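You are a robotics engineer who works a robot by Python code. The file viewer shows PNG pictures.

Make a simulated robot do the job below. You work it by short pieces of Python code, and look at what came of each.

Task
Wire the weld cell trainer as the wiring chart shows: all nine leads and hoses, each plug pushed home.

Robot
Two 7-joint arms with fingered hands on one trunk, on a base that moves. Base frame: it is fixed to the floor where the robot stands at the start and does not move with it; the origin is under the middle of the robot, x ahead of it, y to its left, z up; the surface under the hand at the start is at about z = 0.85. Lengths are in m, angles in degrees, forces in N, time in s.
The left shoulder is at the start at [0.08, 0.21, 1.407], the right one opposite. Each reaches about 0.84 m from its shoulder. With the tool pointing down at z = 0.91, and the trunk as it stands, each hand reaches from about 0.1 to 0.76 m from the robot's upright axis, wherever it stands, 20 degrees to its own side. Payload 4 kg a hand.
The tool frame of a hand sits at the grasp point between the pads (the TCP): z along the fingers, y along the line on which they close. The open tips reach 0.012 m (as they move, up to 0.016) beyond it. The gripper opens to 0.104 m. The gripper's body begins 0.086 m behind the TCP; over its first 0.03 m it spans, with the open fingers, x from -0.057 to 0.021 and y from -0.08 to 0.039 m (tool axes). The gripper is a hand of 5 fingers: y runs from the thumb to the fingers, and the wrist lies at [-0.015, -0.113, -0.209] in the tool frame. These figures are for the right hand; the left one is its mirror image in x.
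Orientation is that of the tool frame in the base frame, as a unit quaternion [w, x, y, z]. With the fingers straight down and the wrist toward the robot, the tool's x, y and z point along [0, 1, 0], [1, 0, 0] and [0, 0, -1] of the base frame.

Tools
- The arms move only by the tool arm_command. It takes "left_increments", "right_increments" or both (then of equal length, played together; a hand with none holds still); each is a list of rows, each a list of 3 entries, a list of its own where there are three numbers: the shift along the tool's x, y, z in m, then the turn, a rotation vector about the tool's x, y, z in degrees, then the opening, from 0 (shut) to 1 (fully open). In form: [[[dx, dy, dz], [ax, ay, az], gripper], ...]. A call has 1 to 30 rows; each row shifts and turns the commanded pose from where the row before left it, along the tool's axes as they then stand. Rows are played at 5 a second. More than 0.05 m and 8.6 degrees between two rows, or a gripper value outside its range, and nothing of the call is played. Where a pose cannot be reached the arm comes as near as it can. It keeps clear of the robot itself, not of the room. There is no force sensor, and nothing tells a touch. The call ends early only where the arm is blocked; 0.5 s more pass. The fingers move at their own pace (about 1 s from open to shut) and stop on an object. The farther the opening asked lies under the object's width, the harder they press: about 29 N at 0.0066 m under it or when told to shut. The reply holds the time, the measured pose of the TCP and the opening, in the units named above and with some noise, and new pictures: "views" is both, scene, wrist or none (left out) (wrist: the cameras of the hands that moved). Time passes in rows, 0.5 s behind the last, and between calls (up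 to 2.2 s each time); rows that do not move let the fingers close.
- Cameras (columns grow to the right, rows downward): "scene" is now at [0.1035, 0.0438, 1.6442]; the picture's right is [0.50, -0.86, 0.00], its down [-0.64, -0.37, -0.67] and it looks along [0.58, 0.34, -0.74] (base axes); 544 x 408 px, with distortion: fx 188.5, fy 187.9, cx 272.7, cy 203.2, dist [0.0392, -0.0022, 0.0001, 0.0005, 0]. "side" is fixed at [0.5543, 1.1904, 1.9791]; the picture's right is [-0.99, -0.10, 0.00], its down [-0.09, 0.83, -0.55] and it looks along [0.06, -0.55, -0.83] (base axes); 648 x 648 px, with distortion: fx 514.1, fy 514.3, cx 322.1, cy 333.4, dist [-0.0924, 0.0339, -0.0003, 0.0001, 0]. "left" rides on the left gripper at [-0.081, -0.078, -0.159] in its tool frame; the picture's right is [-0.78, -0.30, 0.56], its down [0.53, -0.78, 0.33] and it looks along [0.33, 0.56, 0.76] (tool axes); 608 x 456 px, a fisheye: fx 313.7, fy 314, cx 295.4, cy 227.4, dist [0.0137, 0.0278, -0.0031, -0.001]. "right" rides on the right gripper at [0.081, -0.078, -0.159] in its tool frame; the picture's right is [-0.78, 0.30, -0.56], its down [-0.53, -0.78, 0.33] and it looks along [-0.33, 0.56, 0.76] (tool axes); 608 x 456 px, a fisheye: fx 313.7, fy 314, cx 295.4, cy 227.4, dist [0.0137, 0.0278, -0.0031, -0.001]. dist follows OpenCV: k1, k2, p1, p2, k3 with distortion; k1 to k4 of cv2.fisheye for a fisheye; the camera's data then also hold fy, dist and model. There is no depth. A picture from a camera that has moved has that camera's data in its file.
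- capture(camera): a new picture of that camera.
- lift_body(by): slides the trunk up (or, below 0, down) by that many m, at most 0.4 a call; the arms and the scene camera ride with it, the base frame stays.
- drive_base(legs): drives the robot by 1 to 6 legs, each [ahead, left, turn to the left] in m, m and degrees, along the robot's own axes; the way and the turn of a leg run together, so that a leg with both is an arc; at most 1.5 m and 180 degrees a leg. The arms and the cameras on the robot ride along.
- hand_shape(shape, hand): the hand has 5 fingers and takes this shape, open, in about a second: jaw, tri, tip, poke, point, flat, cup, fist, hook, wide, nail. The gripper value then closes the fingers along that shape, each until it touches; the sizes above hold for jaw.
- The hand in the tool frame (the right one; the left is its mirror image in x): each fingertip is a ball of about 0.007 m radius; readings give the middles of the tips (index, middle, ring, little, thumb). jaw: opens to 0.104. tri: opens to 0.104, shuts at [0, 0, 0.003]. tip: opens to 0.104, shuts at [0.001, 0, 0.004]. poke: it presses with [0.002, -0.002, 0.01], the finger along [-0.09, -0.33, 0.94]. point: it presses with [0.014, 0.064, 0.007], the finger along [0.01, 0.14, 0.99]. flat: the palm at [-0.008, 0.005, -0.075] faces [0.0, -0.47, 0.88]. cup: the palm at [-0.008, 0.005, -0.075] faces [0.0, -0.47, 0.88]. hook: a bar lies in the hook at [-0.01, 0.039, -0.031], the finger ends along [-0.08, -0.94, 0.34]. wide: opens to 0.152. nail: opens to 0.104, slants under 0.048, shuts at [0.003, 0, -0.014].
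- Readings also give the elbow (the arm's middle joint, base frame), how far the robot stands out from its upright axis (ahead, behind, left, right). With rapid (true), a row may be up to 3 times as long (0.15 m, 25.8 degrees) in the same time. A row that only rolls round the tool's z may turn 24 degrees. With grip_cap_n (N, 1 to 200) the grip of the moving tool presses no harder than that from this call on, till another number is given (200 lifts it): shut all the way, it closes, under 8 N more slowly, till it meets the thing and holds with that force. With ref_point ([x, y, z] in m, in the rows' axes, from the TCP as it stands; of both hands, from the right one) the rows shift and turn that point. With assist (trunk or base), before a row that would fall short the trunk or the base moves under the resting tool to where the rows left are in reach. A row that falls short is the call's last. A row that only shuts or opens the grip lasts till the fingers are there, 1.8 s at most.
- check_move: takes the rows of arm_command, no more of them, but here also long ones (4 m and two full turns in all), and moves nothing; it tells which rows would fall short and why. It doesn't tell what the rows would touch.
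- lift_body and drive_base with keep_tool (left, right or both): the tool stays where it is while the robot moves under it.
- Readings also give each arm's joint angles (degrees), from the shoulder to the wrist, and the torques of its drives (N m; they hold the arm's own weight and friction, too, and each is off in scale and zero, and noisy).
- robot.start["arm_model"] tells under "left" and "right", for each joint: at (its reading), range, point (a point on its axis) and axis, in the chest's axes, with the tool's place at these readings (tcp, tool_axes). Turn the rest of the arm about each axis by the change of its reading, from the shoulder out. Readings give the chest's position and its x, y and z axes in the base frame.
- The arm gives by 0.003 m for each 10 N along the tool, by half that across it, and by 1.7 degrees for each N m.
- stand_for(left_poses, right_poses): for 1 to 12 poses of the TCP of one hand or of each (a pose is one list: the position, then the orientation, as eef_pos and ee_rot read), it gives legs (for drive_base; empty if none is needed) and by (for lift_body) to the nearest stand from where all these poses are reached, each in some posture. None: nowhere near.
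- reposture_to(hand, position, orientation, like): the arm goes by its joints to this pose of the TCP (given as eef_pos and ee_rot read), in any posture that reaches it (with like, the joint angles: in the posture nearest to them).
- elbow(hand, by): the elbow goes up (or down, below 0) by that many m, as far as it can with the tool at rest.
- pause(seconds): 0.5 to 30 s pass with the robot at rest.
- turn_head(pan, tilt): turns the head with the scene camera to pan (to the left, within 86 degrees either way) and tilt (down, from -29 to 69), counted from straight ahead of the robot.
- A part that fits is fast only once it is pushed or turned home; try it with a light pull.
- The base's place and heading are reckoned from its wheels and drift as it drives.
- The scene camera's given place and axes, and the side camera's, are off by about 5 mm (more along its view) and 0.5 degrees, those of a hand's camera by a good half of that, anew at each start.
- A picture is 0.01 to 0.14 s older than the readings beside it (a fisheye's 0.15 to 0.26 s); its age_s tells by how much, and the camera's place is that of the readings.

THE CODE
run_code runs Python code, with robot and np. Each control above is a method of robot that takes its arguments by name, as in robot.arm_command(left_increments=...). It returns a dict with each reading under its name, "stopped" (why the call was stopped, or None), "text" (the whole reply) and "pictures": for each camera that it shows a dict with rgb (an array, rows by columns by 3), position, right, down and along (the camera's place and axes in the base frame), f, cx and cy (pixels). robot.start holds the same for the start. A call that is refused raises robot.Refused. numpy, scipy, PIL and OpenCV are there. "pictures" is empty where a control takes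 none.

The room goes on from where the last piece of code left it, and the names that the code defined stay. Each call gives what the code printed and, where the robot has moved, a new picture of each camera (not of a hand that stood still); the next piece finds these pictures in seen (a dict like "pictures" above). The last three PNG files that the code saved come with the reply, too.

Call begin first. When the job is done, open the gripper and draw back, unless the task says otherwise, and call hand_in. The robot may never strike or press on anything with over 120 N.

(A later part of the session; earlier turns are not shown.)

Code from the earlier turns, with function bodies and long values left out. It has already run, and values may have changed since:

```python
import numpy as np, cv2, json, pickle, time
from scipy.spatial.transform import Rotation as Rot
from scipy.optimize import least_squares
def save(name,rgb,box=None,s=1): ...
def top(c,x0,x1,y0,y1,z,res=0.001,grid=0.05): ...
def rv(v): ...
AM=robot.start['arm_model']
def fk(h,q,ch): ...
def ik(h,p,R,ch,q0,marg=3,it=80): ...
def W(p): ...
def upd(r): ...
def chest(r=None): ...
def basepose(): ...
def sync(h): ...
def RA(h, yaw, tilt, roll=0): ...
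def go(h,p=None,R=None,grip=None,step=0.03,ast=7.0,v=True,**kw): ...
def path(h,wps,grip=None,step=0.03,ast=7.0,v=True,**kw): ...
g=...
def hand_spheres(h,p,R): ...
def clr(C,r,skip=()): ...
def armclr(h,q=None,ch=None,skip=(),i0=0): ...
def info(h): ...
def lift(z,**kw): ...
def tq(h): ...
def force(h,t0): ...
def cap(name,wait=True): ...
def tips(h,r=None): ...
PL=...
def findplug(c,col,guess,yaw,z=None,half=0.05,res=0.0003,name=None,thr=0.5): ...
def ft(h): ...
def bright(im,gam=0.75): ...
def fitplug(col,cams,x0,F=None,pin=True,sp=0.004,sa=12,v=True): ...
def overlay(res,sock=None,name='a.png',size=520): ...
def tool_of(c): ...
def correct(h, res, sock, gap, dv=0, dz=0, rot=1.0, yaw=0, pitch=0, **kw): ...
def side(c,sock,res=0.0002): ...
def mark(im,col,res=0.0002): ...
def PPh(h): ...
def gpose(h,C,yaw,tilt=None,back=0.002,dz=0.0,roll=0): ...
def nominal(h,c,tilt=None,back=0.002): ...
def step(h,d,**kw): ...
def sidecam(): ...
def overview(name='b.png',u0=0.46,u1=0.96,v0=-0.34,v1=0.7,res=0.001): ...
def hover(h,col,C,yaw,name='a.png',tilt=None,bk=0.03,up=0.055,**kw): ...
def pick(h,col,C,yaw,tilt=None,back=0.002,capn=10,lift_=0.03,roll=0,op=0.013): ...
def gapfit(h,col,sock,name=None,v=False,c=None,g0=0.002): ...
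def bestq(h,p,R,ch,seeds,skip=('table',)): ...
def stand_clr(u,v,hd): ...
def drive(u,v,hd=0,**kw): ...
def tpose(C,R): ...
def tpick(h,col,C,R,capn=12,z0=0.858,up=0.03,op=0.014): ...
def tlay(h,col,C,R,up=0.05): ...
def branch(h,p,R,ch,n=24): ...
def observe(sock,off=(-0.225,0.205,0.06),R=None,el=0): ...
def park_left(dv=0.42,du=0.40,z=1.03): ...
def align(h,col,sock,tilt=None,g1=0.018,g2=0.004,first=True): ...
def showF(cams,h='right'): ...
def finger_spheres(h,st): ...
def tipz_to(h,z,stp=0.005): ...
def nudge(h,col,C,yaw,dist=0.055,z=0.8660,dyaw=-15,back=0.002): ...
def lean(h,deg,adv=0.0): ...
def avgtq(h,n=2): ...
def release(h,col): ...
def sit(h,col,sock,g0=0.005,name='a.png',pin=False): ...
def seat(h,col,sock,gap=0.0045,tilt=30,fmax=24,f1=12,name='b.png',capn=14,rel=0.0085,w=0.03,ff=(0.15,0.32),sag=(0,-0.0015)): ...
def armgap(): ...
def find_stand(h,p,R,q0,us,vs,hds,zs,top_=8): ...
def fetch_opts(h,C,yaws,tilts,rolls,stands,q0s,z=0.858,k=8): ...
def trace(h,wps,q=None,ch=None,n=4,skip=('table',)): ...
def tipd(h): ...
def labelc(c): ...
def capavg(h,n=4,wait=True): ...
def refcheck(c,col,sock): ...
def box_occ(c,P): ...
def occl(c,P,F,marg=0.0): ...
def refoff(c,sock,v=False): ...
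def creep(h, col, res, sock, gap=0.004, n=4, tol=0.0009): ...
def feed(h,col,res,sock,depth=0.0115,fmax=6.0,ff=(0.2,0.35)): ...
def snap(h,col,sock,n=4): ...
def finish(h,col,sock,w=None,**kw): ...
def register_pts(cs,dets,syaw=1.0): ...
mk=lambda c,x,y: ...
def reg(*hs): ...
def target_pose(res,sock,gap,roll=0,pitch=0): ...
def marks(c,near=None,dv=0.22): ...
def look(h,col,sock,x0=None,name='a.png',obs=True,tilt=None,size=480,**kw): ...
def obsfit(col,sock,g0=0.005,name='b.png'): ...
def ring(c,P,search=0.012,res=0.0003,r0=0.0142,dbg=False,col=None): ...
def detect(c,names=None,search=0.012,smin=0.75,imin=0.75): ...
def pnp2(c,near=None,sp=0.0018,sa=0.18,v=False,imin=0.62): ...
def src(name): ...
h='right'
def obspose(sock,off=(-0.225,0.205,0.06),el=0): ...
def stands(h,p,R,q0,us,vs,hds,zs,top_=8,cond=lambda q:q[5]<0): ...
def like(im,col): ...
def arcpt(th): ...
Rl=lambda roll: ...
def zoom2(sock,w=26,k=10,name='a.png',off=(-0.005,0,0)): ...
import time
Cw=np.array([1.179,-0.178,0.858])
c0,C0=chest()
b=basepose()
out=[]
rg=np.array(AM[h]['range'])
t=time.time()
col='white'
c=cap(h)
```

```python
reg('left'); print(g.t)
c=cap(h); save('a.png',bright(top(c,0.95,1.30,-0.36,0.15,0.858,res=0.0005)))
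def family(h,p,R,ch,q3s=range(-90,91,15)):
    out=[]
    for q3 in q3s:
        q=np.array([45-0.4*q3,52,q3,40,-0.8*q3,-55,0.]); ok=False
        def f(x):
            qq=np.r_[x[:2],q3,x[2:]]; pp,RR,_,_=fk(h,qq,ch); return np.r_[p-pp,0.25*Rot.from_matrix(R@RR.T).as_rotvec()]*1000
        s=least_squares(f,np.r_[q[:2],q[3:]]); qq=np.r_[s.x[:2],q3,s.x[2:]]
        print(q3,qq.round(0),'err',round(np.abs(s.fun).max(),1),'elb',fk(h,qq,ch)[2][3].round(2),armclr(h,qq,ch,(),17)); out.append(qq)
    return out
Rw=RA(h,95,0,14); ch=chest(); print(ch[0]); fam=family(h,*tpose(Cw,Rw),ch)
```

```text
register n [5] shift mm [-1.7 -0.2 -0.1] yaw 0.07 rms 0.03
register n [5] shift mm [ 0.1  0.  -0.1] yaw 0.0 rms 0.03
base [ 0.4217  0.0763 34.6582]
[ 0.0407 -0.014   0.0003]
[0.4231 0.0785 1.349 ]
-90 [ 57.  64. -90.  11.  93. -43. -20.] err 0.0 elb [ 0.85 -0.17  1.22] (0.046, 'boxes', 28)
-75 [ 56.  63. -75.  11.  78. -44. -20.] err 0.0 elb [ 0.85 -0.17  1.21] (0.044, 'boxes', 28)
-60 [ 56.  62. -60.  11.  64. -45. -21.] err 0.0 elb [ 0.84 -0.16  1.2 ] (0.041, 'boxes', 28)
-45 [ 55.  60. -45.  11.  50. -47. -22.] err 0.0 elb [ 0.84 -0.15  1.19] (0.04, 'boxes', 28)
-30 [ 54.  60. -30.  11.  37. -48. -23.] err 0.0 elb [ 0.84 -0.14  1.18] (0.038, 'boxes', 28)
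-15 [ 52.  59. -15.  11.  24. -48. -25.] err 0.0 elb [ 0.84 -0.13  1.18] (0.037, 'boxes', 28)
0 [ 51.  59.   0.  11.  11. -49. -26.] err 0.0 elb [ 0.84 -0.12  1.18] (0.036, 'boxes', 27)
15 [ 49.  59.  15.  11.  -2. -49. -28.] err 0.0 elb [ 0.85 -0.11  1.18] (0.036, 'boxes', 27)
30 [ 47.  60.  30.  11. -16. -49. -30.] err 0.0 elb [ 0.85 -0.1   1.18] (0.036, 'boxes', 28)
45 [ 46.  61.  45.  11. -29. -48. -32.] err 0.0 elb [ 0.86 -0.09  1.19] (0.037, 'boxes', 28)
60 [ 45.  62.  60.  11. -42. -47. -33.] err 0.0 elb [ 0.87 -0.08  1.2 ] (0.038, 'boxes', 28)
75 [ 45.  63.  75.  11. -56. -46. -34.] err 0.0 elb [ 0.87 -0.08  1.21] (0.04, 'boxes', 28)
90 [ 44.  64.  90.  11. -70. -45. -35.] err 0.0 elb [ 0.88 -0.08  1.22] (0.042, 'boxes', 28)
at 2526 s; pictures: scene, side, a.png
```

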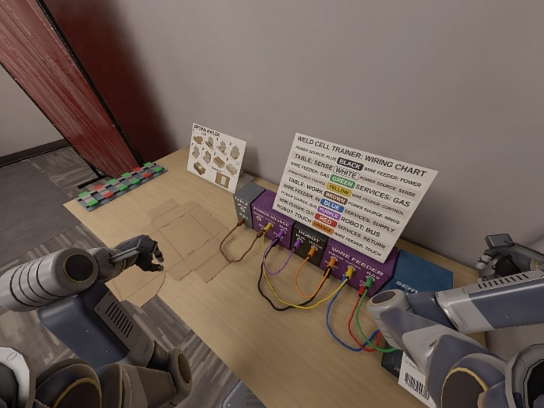

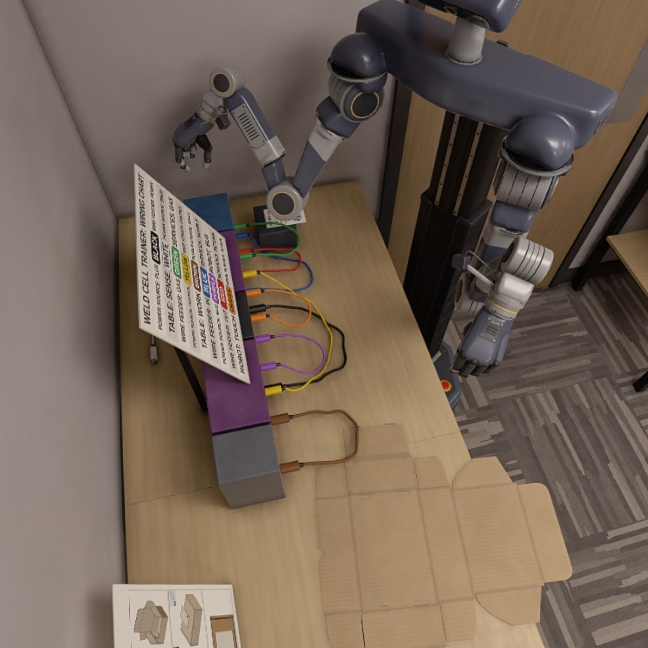

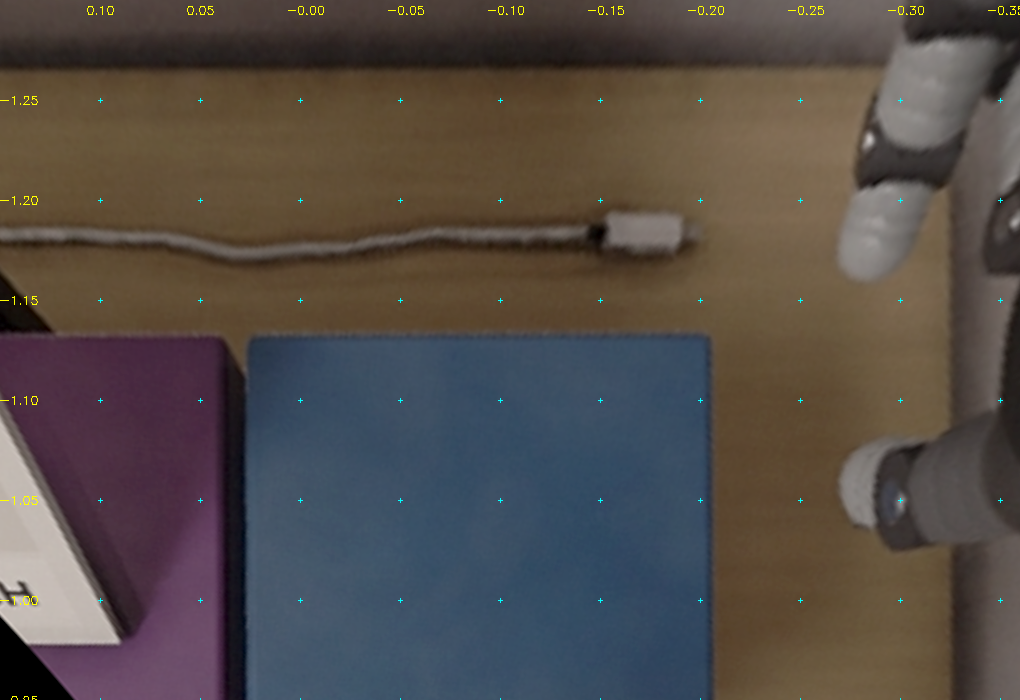

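```python
b=basepose(); drive(0.437,b[1],b[2],keep_tool='right'); lift(1.33,keep_tool='right'); reg('left'); info(h)
Cw=np.array([1.183,-0.176,0.858]); Rw=RA(h,95,0,14)
wps=[(np.array([1.09,-0.17,1.12]),RA(h,93,0,0)),tpose([1.16,-0.176,1.09],RA(h,95,0,6)),tpose([1.175,-0.176,1.0],RA(h,95,0,12)),tpose(Cw+[0,0,0.07],Rw),tpose(Cw+[0,0,0.03],Rw),tpose(Cw,Rw)]
trace(h,wps)
fam=family(h,*tpose(Cw,Rw),chest(),range(-30,61,30))
```

```text
base [ 0.4369  0.076  34.5582] (0.041, 'table') []
chest [0.4385 0.0786 1.3315] []
register n [4] shift mm [ 1.4 -0.3  0.2] yaw 0.1 rms 0.07
register n [4] shift mm [ 0.  -0.   0.1] yaw 0.03 rms 0.07
base [ 0.4388  0.0747 34.6871]
right p [ 0.9923 -0.1585  1.1288] err [-0.1 -0.2 -0.1] [-0.  0.  0.] w 0.0324 q [  19.   48.   52.  116.  -16. -115.  -48.] elb [0.83 0.03 1.12] clr (0.065, 'boxes', 23)
   [ 1.09 -0.17  1.12] [  22.   55.   49.   94.  -18. -101.  -45.] 0.0 (0.068, 'boxes', 23)
   [ 1.161 -0.176  1.093] [ 29.  62.  46.  70. -22. -92. -41.] 0.0 (0.061, 'bwall', 1)
   [ 1.176 -0.176  1.003] [ 32.  59.  46.  54. -23. -80. -38.] 0.0 (0.041, 'bwall', 1)
   [ 1.184 -0.176  0.931] [ 35.  57.  46.  41. -24. -69. -37.] 0.0 (0.031, 'bwall', 1)
   [ 1.184 -0.176  0.891] [ 37.  56.  47.  34. -24. -62. -36.] 0.0 (0.031, 'bwall', 1)
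   [ 1.184 -0.176  0.861] [ 40.  55.  46.  27. -24. -56. -36.] 0.0 (0.025, 'boxes', 27)
-30 [ 58.  53. -30.  27.  31. -55. -18.] err 0.0 elb [ 0.83 -0.15  1.14] (0.027, 'boxes', 27)
0 [ 51.  52.   0.  27.   9. -58. -25.] err 0.0 elb [ 0.84 -0.11  1.13] (0.02, 'boxes', 27)
30 [ 43.  53.  30.  27. -12. -57. -32.] err 0.0 elb [ 0.85 -0.08  1.14] (0.021, 'boxes', 27)
60 [ 38.  58.  60.  27. -35. -55. -39.] err 0.0 elb [ 0.87 -0.05  1.16] (0.03, 'boxes', 27)
at 2530 s; pictures: scene, left, side
```

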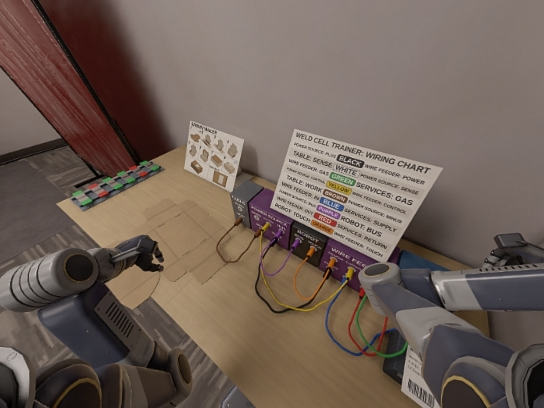

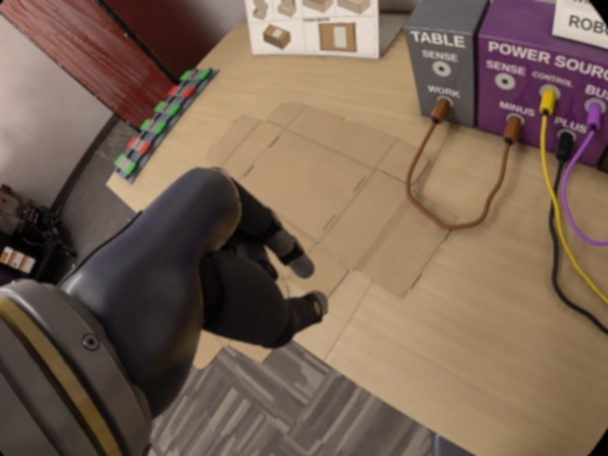

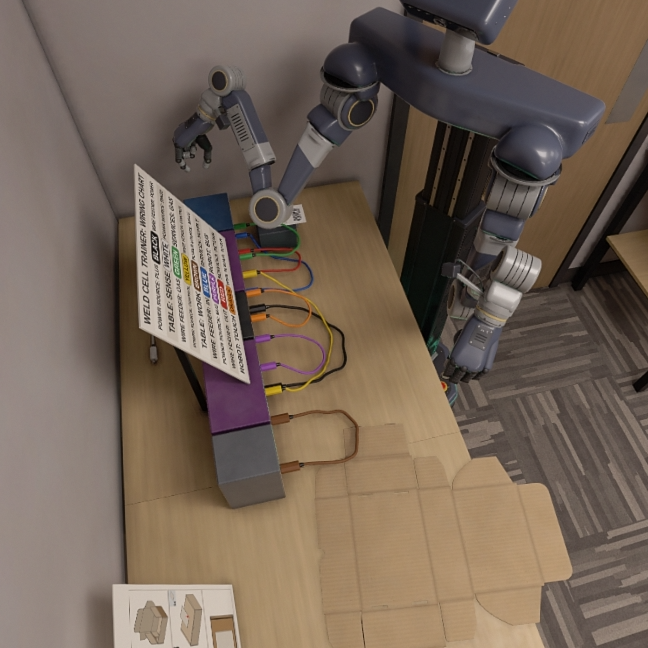

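```python
for w in wps[:4]:
    go(h,*w,step=0.015,ast=4); a=armclr(h,skip=('table',)); print(a,armclr(h,i0=17))
    if a[0]<0.018: break
c=cap(h); fw=findplug(c,col,[1.183,-0.172],-90,name='a.png'); print(fw)
```

```text
right p [ 1.092  -0.1693  1.1202] err [2.  0.7 0.2] [-0.3  0.1  0.1] w 0.0324 q [  23.   54.   48.   94.  -17. -102.  -45.] elb [0.85 0.01 1.15] clr (0.066, 'boxes', 23)
(0.066, 'boxes', 23) (0.066, 'boxes', 23)
right p [ 1.1618 -0.1775  1.0932] err [ 1.2 -1.6 -0.1] [-0.3 -0.2 -0.2] w 0.0324 q [ 29.  62.  46.  70. -22. -92. -42.] elb [ 0.88 -0.01  1.18] clr (0.06, 'rwall', 14)
(0.06, 'rwall', 14) (0.065, 'chart', 23)
right p [ 1.1776 -0.1783  1.005 ] err [ 1.6 -2.4  1.8] [-0.   0.3 -0.1] w 0.0324 q [ 33.  59.  45.  54. -23. -81. -38.] elb [ 0.87 -0.03  1.16] clr (0.06, 'rwall', 14)
(0.04, 'bwall', 1) (0.064, 'chart', 24)
right p [ 1.1856 -0.1762  0.9328] err [ 1.5 -0.3  1.6] [-0.  -0.3  0. ] w 0.0324 q [ 36.  56.  45.  42. -22. -70. -37.] elb [ 0.87 -0.04  1.15] clr (0.062, 'rwall', 14)
(0.03, 'bwall', 1) (0.063, 'boxes', 24)
white at [ 1.187  -0.1733  0.858 ] yaw -90.7 len 39.9 wid 17.5
(array([ 1.187 , -0.1733,  0.858 ]), -90.68256827116863)
at 2537 s; pictures: scene, right, side, a.png
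```

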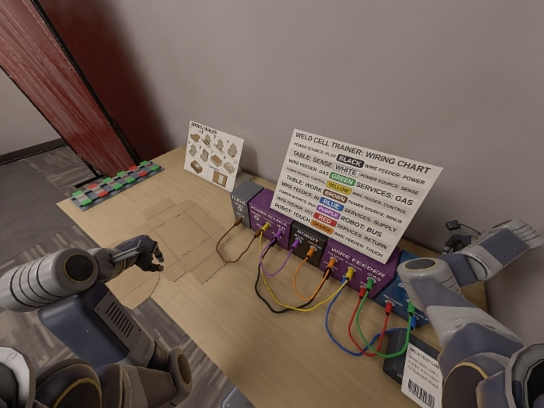

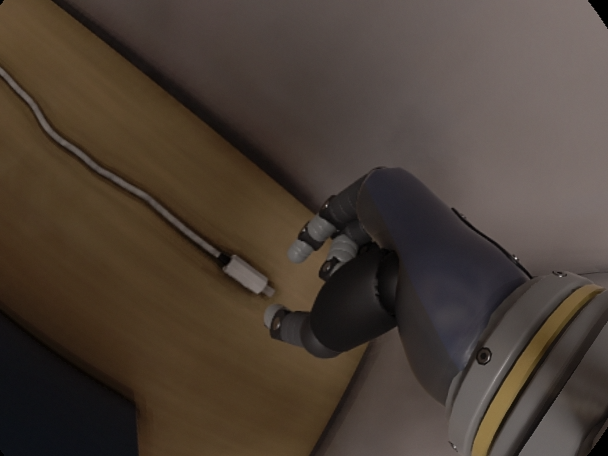

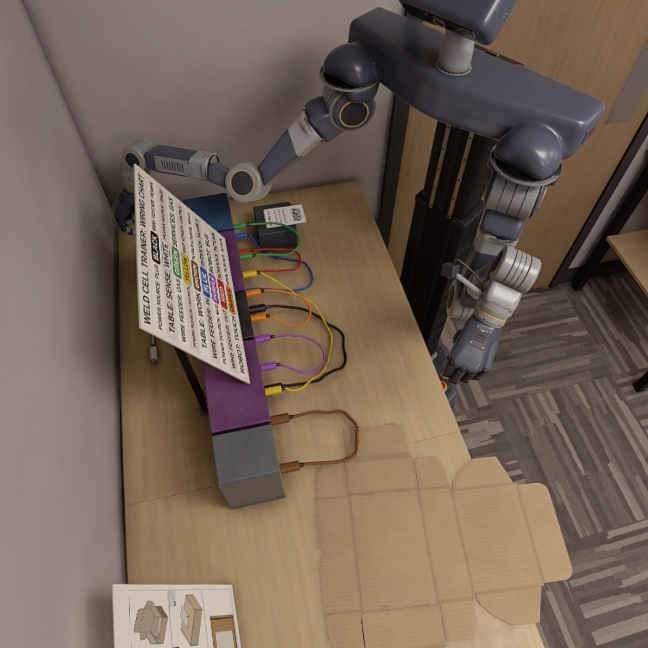

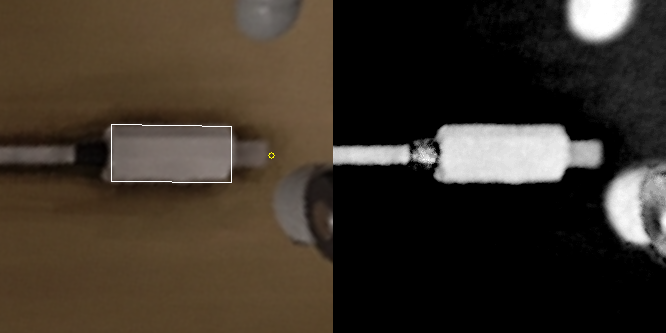

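```python
Cw=np.array([1.1865,-0.1755,0.858]); Rw=RA(h,93,0,13)
trace(h,[tpose(Cw+[0,0,0.03],Rw),tpose(Cw,Rw)])
tpick(h,col,Cw,Rw,capn=11,op=0.012); print(tipd(h),armclr(h,skip=('table',)))
c=cap(h); save('a.png',bright(cv2.resize(np.asarray(c['rgb'])[190:380,190:400],None,fx=3,fy=3,interpolation=cv2.INTER_CUBIC)))
```

```text
[ 1.188 -0.175  0.891] [ 37.  55.  45.  36. -22. -62. -34.] 0.0 (0.028, 'bwall', 1)
   [ 1.188 -0.175  0.861] [ 39.  54.  45.  30. -23. -56. -34.] 0.0 (0.022, 'boxes', 27)
dz 0.0045 [ 0.7 -0.2 -4.5] [0.8588 0.8696]
held (0.0078, [0.0002, 0.0096, 0.0041], [-0.0004, -0.0126, 0.0037])
lifted (0.0078, [0.0011, 0.0101, 0.0035], [-0.0004, -0.0126, 0.0037])
0.0228 (0.028, 'bwall', 1)
at 2547 s; pictures: scene, right, side, a.png
```

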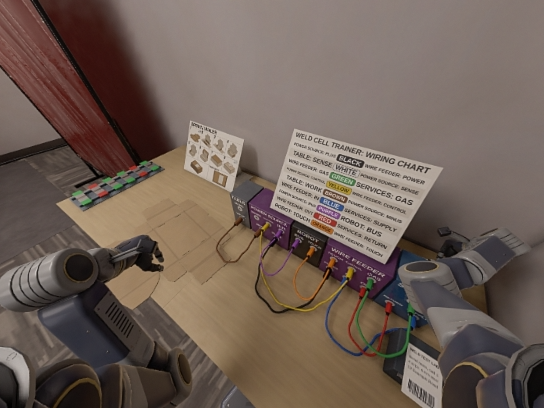

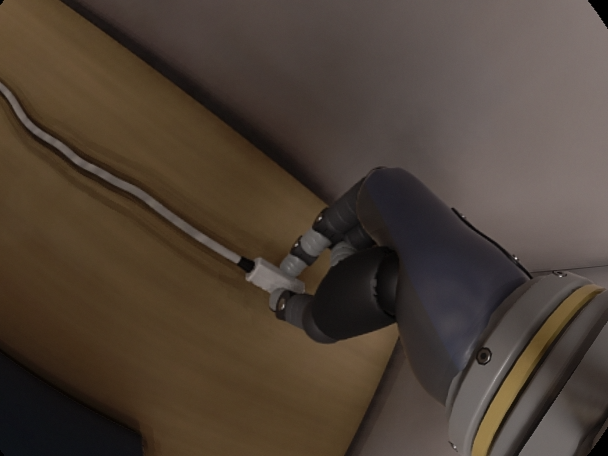

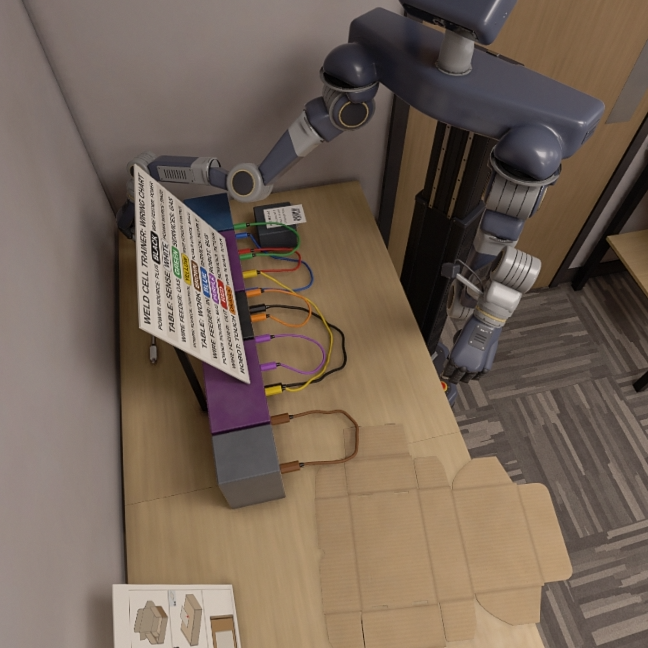

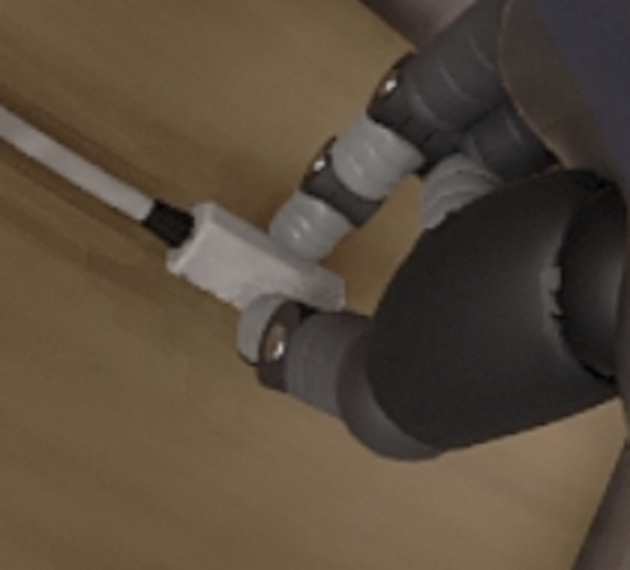

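```python
go(h,*tpose([Cw[0],Cw[1],0.864],Rw),step=0.006,v=False,check=False)
go(h,grip=(2*PL[col]['r']+0.003)/0.104,v=False); print(ft(h),tips(h)[[0,4],2]); t0=tq(h)
for z in (0.8625,0.861,0.8595,0.858,0.8565):
    go(h,*tpose([Cw[0],Cw[1],z],Rw),v=False,check=False); F=force(h,t0); print(z,F.round(1),tips(h)[[0,4],2])
    if F[2]<-4.5: break
go(h,grip=0.0,grip_cap_n=11,v=False); upd(robot.pause(seconds=0.5)); print('held',ft(h),tipd(h))
step(h,[0,0,0.03],step=0.008); print('lifted',ft(h),tipd(h))
c=cap(h); save('a.png',bright(cv2.resize(np.asarray(c['rgb'])[190:380,190:400],None,fx=3,fy=3,interpolation=cv2.INTER_CUBIC)))
```

```text
(0.0191, [0.0004, 0.0171, 0.0038], [0.0008, -0.0191, 0.003]) [0.8589 0.8676]
0.8625 [ 0.2  0.5 -4.1] [0.858  0.8667]
0.861 [-0.2 -0.7 -7.5] [0.8583 0.8667]
held (0.0083, [0.002, 0.012, 0.0033], [0.0006, -0.0133, 0.003]) 0.0253
lifted (0.0079, [0.002, 0.012, 0.0033], [0.0006, -0.0133, 0.003]) 0.0253
at 2554 s; pictures: scene, right, side, a.png
```

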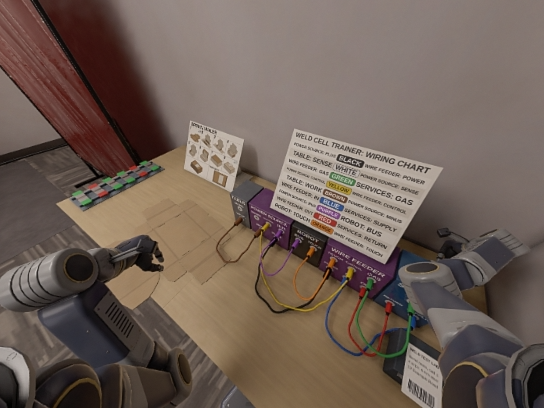

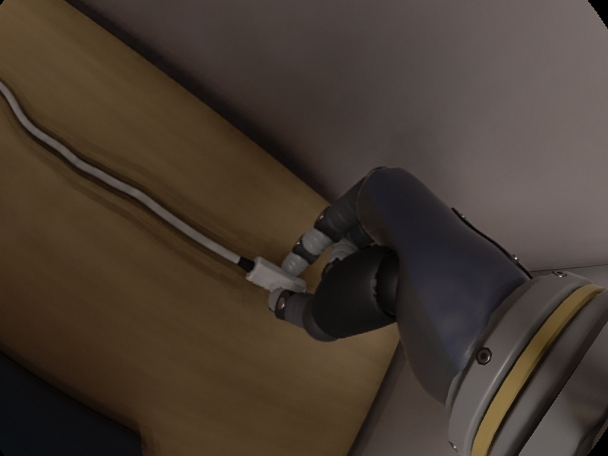

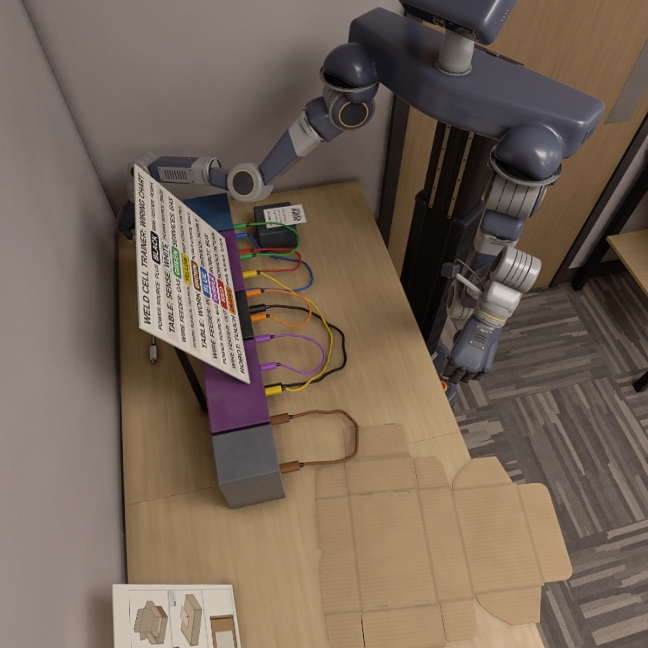

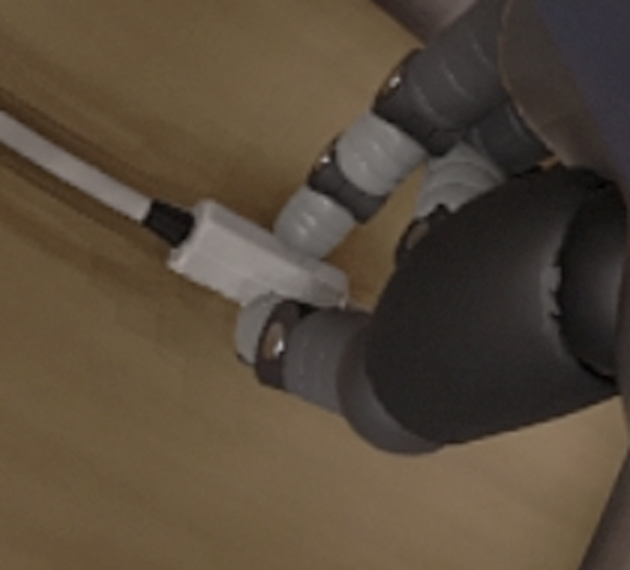

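```python
wps=[tpose([1.178,-0.176,1.0],RA(h,93,0,11)),tpose([1.162,-0.172,1.10],RA(h,93,0,3))]
trace(h,wps); path(h,wps,step=0.010,ast=3); print(tipd(h),armclr(h))
lift(1.455); print(tipd(h))
wps=[tpose([1.155,-0.15,1.35],RA(h,93,5,-12)),tpose([1.14,-0.125,1.50],RA(h,92,8,-28))]
trace(h,wps)
if tipd(h)>0.02: path(h,wps,step=0.008,ast=3); upd(robot.pause(seconds=2)); print(tipd(h),armclr(h))
```

```text
[ 1.179 -0.176  1.003] [ 31.  58.  45.  56. -23. -80. -36.] 0.0 (0.038, 'bwall', 1)
   [ 1.162 -0.172  1.103] [ 27.  61.  45.  74. -20. -91. -39.] 0.0 (0.061, 'bwall', 1)
right p [ 1.1632 -0.1723  1.102 ] err [ 0.7 -0.3 -1.3] [-0.1 -0.1 -0. ] w 0.0085 q [ 27.  61.  46.  74. -21. -91. -40.] elb [ 0.88 -0.01  1.17] clr (0.062, 'chart', 23)
0.0245 (0.062, 'bwall', 1)
chest [0.442  0.0764 1.4556] []
0.0138
   [ 1.155 -0.15   1.353] [  24.   70.   47.   87.  -16. -100.  -40.] 0.0 (0.071, 'rwall', 14)
   [ 1.139 -0.126  1.503] [  22.   84.   42.   93.  -15. -104.  -36.] 0.0 (0.086, 'rwall', 14)
at 2561 s; pictures: scene, right, left, side
```

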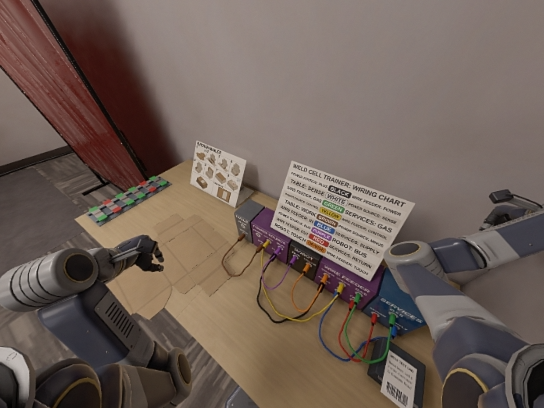

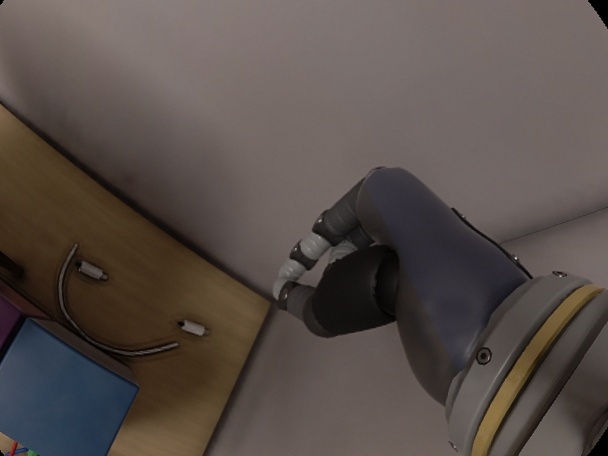

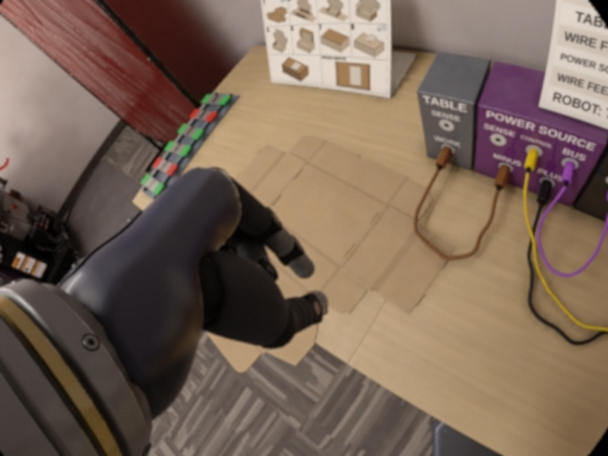

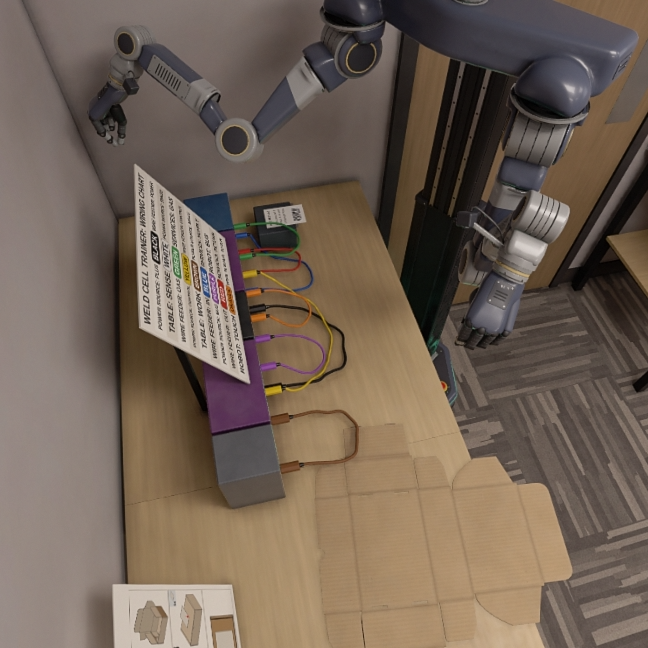

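```python
upd(robot.pause(seconds=2)); go(h,grip=0.3,v=False)
c=cap(h); save('b.png',bright(np.asarray(c['rgb']))); save('a.png',bright(top(c,0.98,1.30,-0.36,0.15,0.858,res=0.0005)))
```

```text
at 2566 s; pictures: scene, right, side, b.png, a.png
```

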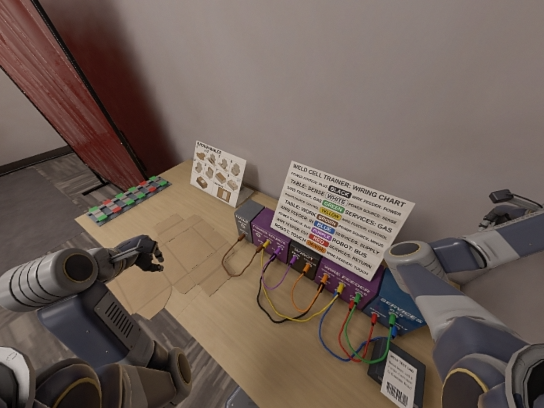

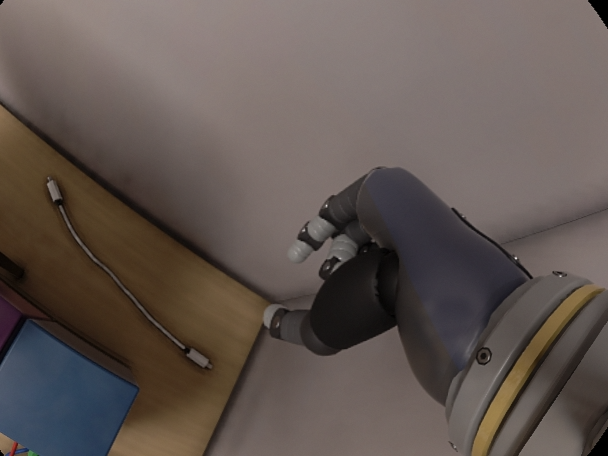

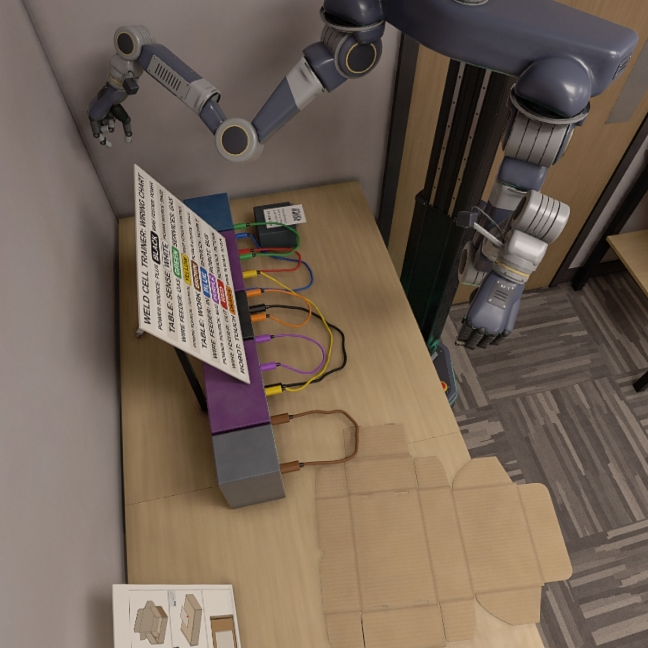

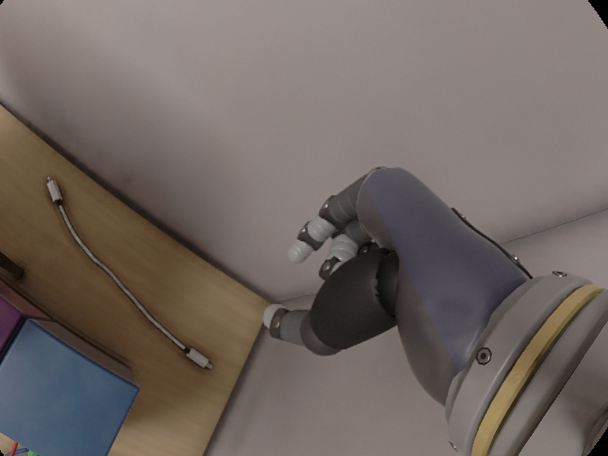

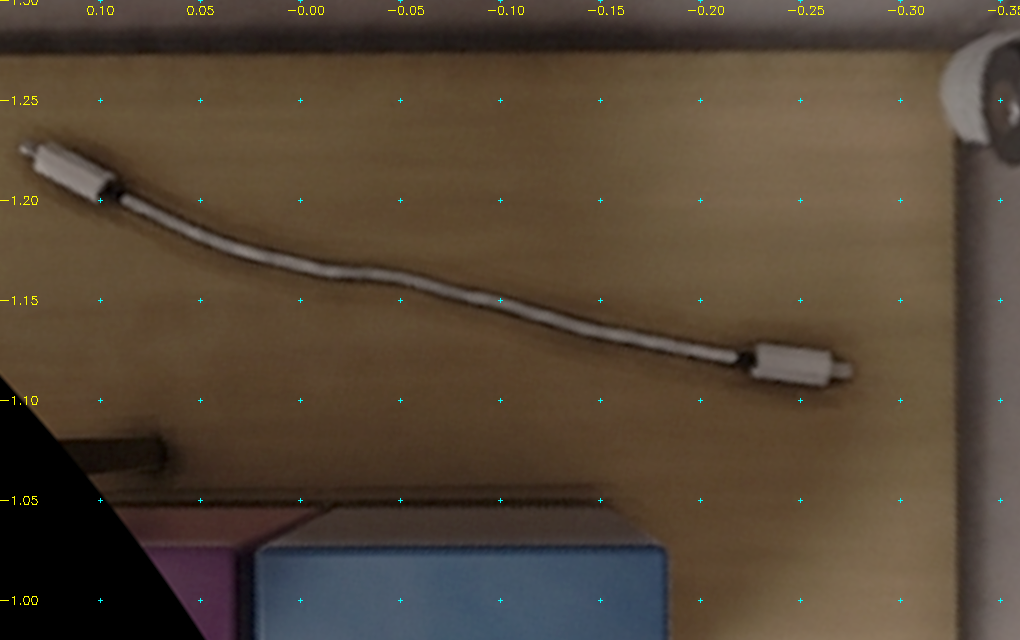

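```python
c=cap(h); fw=findplug(c,col,[1.118,-0.246],-97,name='a.png'); Cw=fw[0].copy()
g.obst['sbox']=([0.92,-0.155,0.85],[1.044,0.0,1.036])
c0,C0=chest(); out=[]
for pos in ([Cw[0],Cw[1]+0.002],[1.17,-0.235],[1.185,-0.225]):
  H=[]
  for yaw in (60,68,76,84,92):
    for tilt in (-16,-12,-8,-4,0,4):
      for roll in (0,3,6,9):
        p,R=tpose([*pos,0.858],RA(h,yaw,tilt,roll)); C_,r_=hand_spheres(h,p,R); a=clr(C_,r_,('table',)); H.append((a[0],yaw,tilt,roll,a[1:]))
  print(pos)
  for roll in (0,3,6,9):
    hs=sorted([x for x in H if x[3]==roll],key=lambda x:-x[0])[:3]
    for x in hs:
        p,R=tpose([*pos,0.858],RA(h,*x[1:4])); res_=[]
        for z in (1.33,1.38,1.43):
            ch=(c0*[1,1,0]+[0,0,z],C0); q,e=ik(h,p,R,ch,[38,55,45,35,-23,-56,-34],marg=6); res_.append((z,round(q[3]),round(e,3),armclr(h,q,ch,(),17)[:2]))
        print('  ',x,res_)
```

```text
white at [ 1.1177 -0.2466  0.858 ] yaw -96.8 len 38.8 wid 17.1
[np.float64(1.117703637539843), np.float64(-0.24461965364082752)]
   (-0.0, 60, 4, 0, ('sbox', 14)) [(1.33, 64, 0.0, (-0.014, 'sbox')), (1.38, 55, 0.0, (-0.0, 'sbox')), (1.43, 42, 0.0, (0.009, 'sbox'))]
   (-0.003, 68, 0, 0, ('sbox', 15)) [(1.33, 64, 0.0, (-0.014, 'boxes')), (1.38, 54, 0.0, (0.002, 'boxes')), (1.43, 41, 0.0, (0.011, 'sbox'))]
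   (-0.008, 68, 4, 0, ('sbox', 15)) [(1.33, 63, 0.0, (-0.014, 'sbox')), (1.38, 53, 0.0, (0.003, 'sbox')), (1.43, 40, 0.0, (0.018, 'sbox'))]
   (0.007, 60, 4, 3, ('sbox', 14)) [(1.33, 62, 0.0, (-0.009, 'boxes')), (1.38, 52, 0.0, (0.007, 'boxes')), (1.43, 39, 0.0, (0.016, 'sbox'))]
   (0.005, 68, 0, 3, ('sbox', 15)) [(1.33, 62, 0.0, (-0.008, 'boxes')), (1.38, 52, 0.0, (0.008, 'boxes')), (1.43, 39, 0.0, (0.018, 'sbox'))]
   (0.001, 68, 4, 3, ('sbox', 15)) [(1.33, 61, 0.0, (-0.007, 'sbox')), (1.38, 51, 0.0, (0.009, 'sbox')), (1.43, 38, 0.0, (0.025, 'sbox'))]
   (0.015, 60, 4, 6, ('sbox', 14)) [(1.33, 60, 0.0, (-0.003, 'sbox')), (1.38, 50, 0.0, (0.013, 'sbox')), (1.43, 37, 0.0, (0.024, 'sbox'))]
   (0.014, 68, 0, 6, ('sbox', 15)) [(1.33, 59, 0.0, (-0.002, 'sbox')), (1.38, 49, 0.0, (0.014, 'sbox')), (1.43, 36, 0.0, (0.025, 'sbox'))]
   (0.011, 68, 4, 6, ('sbox', 15)) [(1.33, 59, 0.0, (-0.001, 'boxes')), (1.38, 49, 0.0, (0.015, 'sbox')), (1.43, 35, 0.0, (0.032, 'sbox'))]
   (0.021, 68, 0, 9, ('sbox', 14)) [(1.33, 56, 0.0, (0.003, 'sbox')), (1.38, 46, 0.0, (0.02, 'sbox')), (1.43, 32, 0.0, (0.032, 'sbox'))]
   (0.016, 60, 4, 9, ('rwall', 10)) [(1.33, 57, 0.0, (0.003, 'sbox')), (1.38, 47, 0.0, (0.019, 'sbox')), (1.43, 33, 0.0, (0.032, 'sbox'))]
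   (0.016, 68, 4, 9, ('rwall', 10)) [(1.33, 56, 0.0, (0.005, 'sbox')), (1.38, 46, 0.0, (0.022, 'sbox')), (1.43, 32, 0.0, (0.039, 'sbox'))]
[1.17, -0.235]
   (0.021, 84, 0, 0, ('sbox', 15)) [(1.33, 47, 0.0, (0.0, 'sbox')), (1.38, 35, 0.0, (0.018, 'sbox')), (1.43, 16, 0.0, (0.034, 'sbox'))]
   (0.02, 76, 4, 0, ('sbox', 14)) [(1.33, 48, 0.0, (-0.002, 'sbox')), (1.38, 36, 0.0, (0.016, 'sbox')), (1.43, 17, 0.0, (0.031, 'sbox'))]
   (0.01, 84, -4, 0, ('sbox', 14)) [(1.33, 49, 0.0, (-0.004, 'sbox')), (1.38, 37, 0.0, (0.013, 'sbox')), (1.43, 19, 0.0, (0.024, 'sbox'))]
   (0.023, 76, 4, 3, ('rwall', 14)) [(1.33, 45, 0.0, (0.005, 'sbox')), (1.38, 33, 0.0, (0.023, 'sbox')), (1.43, 12, 0.0, (0.039, 'sbox'))]
   (0.023, 84, 0, 3, ('rwall', 14)) [(1.33, 44, 0.0, (0.007, 'sbox')), (1.38, 32, 0.0, (0.025, 'sbox')), (1.43, 10, 0.0, (0.041, 'sbox'))]
   (0.017, 92, -4, 3, ('sbox', 15)) [(1.33, 44, 0.0, (0.007, 'sbox')), (1.38, 32, 0.0, (0.025, 'sbox')), (1.43, 9, 0.0, (0.041, 'sbox'))]
   (0.024, 76, 0, 6, ('sbox', 14)) [(1.33, 43, 0.0, (0.009, 'sbox')), (1.38, 30, 0.0, (0.025, 'sbox')), (1.43, 8, 0.001, (0.038, 'sbox'))]
   (0.024, 84, -4, 6, ('sbox', 14)) [(1.33, 42, 0.0, (0.009, 'sbox')), (1.38, 30, 0.0, (0.025, 'sbox')), (1.43, 8, 0.001, (0.037, 'sbox'))]
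   (0.024, 92, -4, 6, ('rwall', 14)) [(1.33, 41, 0.0, (0.013, 'sbox')), (1.38, 28, 0.0, (0.031, 'sbox')), (1.43, 8, 0.004, (0.044, 'sbox'))]
   (0.032, 84, -4, 9, ('sbox', 14)) [(1.33, 39, 0.0, (0.015, 'sbox')), (1.38, 25, 0.0, (0.031, 'sbox')), (1.43, 8, 0.007, (0.041, 'sbox'))]
   (0.031, 76, 0, 9, ('rwall', 14)) [(1.33, 39, 0.0, (0.016, 'sbox')), (1.38, 25, 0.0, (0.032, 'sbox')), (1.43, 8, 0.007, (0.043, 'sbox'))]
   (0.029, 92, -8, 9, ('sbox', 14)) [(1.33, 40, 0.0, (0.013, 'sbox')), (1.38, 26, 0.0, (0.028, 'sbox')), (1.43, 8, 0.006, (0.039, 'sbox'))]
[1.185, -0.225]
   (0.019, 84, 4, 0, ('rwall', 14)) [(1.33, 41, 0.0, (0.005, 'sbox')), (1.38, 28, 0.0, (0.024, 'sbox')), (1.43, 8, 0.005, (0.038, 'sbox'))]
   (0.019, 92, -4, 0, ('sbox', 14)) [(1.33, 43, 0.0, (0.001, 'sbox')), (1.38, 30, 0.0, (0.019, 'sbox')), (1.43, 8, 0.002, (0.032, 'sbox'))]
   (0.018, 92, 0, 0, ('rwall', 14)) [(1.33, 40, 0.0, (0.007, 'sbox')), (1.38, 27, 0.0, (0.026, 'sbox')), (1.43, 8, 0.007, (0.04, 'sbox'))]
   (0.025, 84, 0, 3, ('sbox', 14)) [(1.33, 40, 0.0, (0.007, 'sbox')), (1.38, 27, 0.0, (0.024, 'sbox')), (1.43, 8, 0.006, (0.035, 'sbox'))]
   (0.025, 92, -4, 3, ('sbox', 14)) [(1.33, 40, 0.0, (0.007, 'sbox')), (1.38, 26, 0.0, (0.024, 'sbox')), (1.43, 8, 0.006, (0.035, 'sbox'))]
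   (0.023, 76, 4, 3, ('sbox', 14)) [(1.33, 41, 0.0, (0.006, 'sbox')), (1.38, 28, 0.0, (0.023, 'sbox')), (1.43, 8, 0.005, (0.034, 'sbox'))]
   (0.032, 92, -4, 6, ('sbox', 14)) [(1.33, 36, 0.0, (0.013, 'sbox')), (1.38, 22, 0.0, (0.03, 'sbox')), (1.43, 8, 0.011, (0.039, 'sbox'))]
   (0.031, 84, 0, 6, ('rwall', 14)) [(1.33, 36, 0.0, (0.014, 'sbox')), (1.38, 22, 0.0, (0.031, 'sbox')), (1.43, 8, 0.011, (0.04, 'sbox'))]
   (0.03, 76, 4, 6, ('rwall', 14)) [(1.33, 37, 0.0, (0.013, 'sbox')), (1.38, 23, 0.0, (0.03, 'sbox')), (1.43, 8, 0.01, (0.039, 'sbox'))]
   (0.033, 68, 4, 9, ('sbox', 14)) [(1.33, 35, 0.0, (0.016, 'sbox')), (1.38, 20, 0.0, (0.031, 'sbox')), (1.43, 8, 0.013, (0.039, 'sbox'))]
   (0.033, 76, 0, 9, ('bwall', 1)) [(1.33, 34, 0.0, (0.017, 'sbox')), (1.38, 18, 0.0, (0.032, 'sbox')), (1.43, 8, 0.015, (0.039, 'sbox'))]
   (0.033, 92, -4, 9, ('bwall', 1)) [(1.33, 32, 0.0, (0.02, 'sbox')), (1.38, 16, 0.0, (0.038, 'sbox')), (1.43, 8, 0.017, (0.043, 'sbox'))]
at 2566 s; pictures: scene, side, a.png
```

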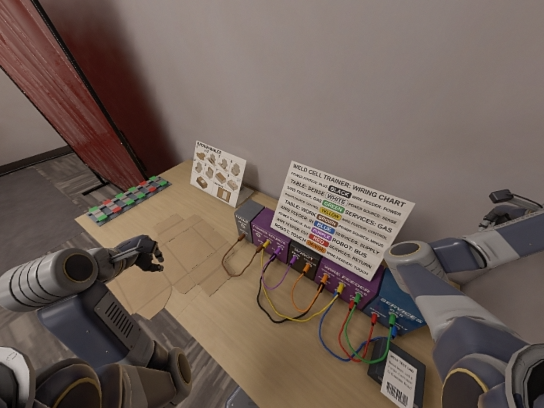

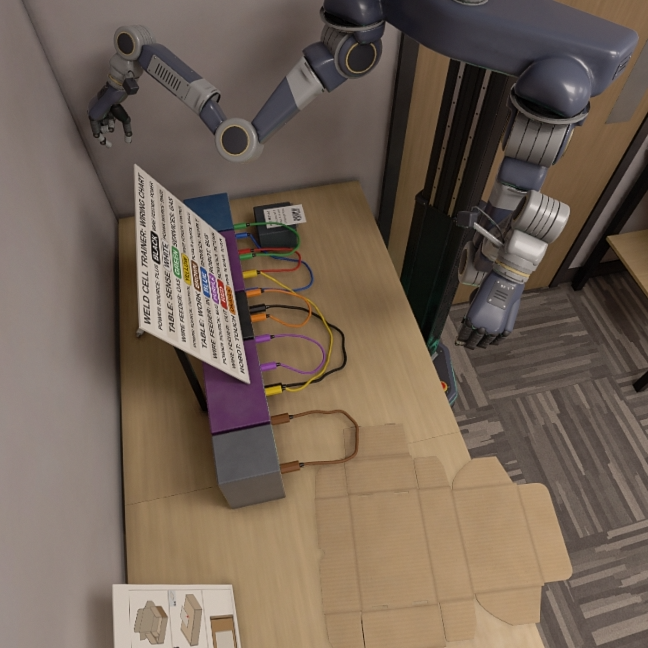

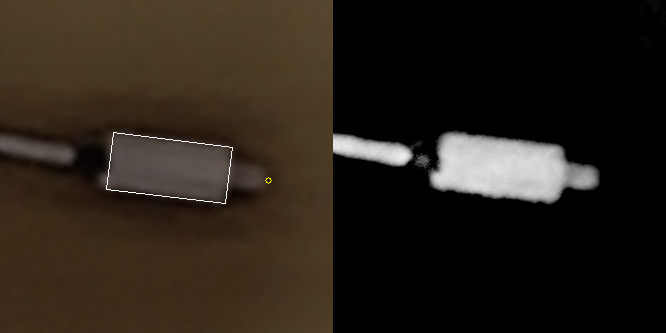

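```python
lift(1.41,keep_tool='right')
R1=RA(h,74,-3,12); Cw=np.array([1.118,-0.244,0.858])
wps=[tpose([1.14,-0.21,1.10],RA(h,80,-4,6)),tpose([1.125,-0.235,1.0],R1),tpose(Cw+[0,0,0.06],R1)]
trace(h,wps+[tpose(Cw+[0,0,0.03],R1),tpose(Cw+[0,0,0.003],R1)])
for w in wps:
    p,R=w; C_,r_=hand_spheres(h,p,R)
    if clr(C_,r_,('table',))[0]<0.018: print('stop'); break
    go(h,*w,step=0.015,ast=4); a=armclr(h,skip=('table',)); print(a,armclr(h,i0=17))
c=cap(h); fw=findplug(c,col,Cw,-97,name='a.png'); print(fw)
```

```text
chest [0.4416 0.0777 1.4121] []
   [ 1.141 -0.21   1.103] [ 26.  51.  48.  74. -25. -80. -31.] 0.0 (0.063, 'rwall', 8)
   [ 1.126 -0.235  1.003] [ 31.  47.  51.  60. -27. -69. -26.] 0.0 (0.035, 'rwall', 8)
   [ 1.119 -0.244  0.921] [ 35.  43.  52.  48. -25. -56. -26.] 0.0 (0.026, 'rwall', 8)
   [ 1.119 -0.244  0.891] [ 38.  43.  52.  42. -26. -50. -25.] 0.0 (0.026, 'rwall', 8)
   [ 1.119 -0.244  0.864] [ 41.  44.  52.  34. -28. -45. -24.] 0.0 (0.024, 'sbox', 15)
right p [ 1.1419 -0.2106  1.1029] err [ 1.3 -0.7 -0.4] [ 0.   0.2 -0. ] w 0.0306 q [ 27.  51.  47.  74. -24. -81. -31.] elb [ 0.85 -0.01  1.21] clr (0.064, 'rwall', 14)
(0.06, 'rwall', 8) (0.105, 'chart', 24)
right p [ 1.1261 -0.2353  1.0023] err [ 0.1 -0.2 -0.9] [0.  0.1 0. ] w 0.0306 q [ 32.  47.  50.  61. -26. -70. -26.] elb [ 0.83 -0.02  1.19] clr (0.039, 'rwall', 14)
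(0.033, 'rwall', 8) (0.09, 'rwall', 28)
right p [ 1.1169 -0.2457  0.9224] err [-2.  -1.6  1.2] [0.1 0.2 0. ] w 0.0306 q [ 36.  43.  51.  50. -24. -58. -26.] elb [ 0.82 -0.04  1.18] clr (0.028, 'rwall', 14)
(0.023, 'rwall', 8) (0.075, 'sbox', 27)
white at [ 1.1171 -0.247   0.858 ] yaw -97.1 len 40.2 wid 17.1
(array([ 1.1171, -0.247 ,  0.858 ]), -97.11426807920195)
at 2574 s; pictures: scene, right, left, side, a.png
```

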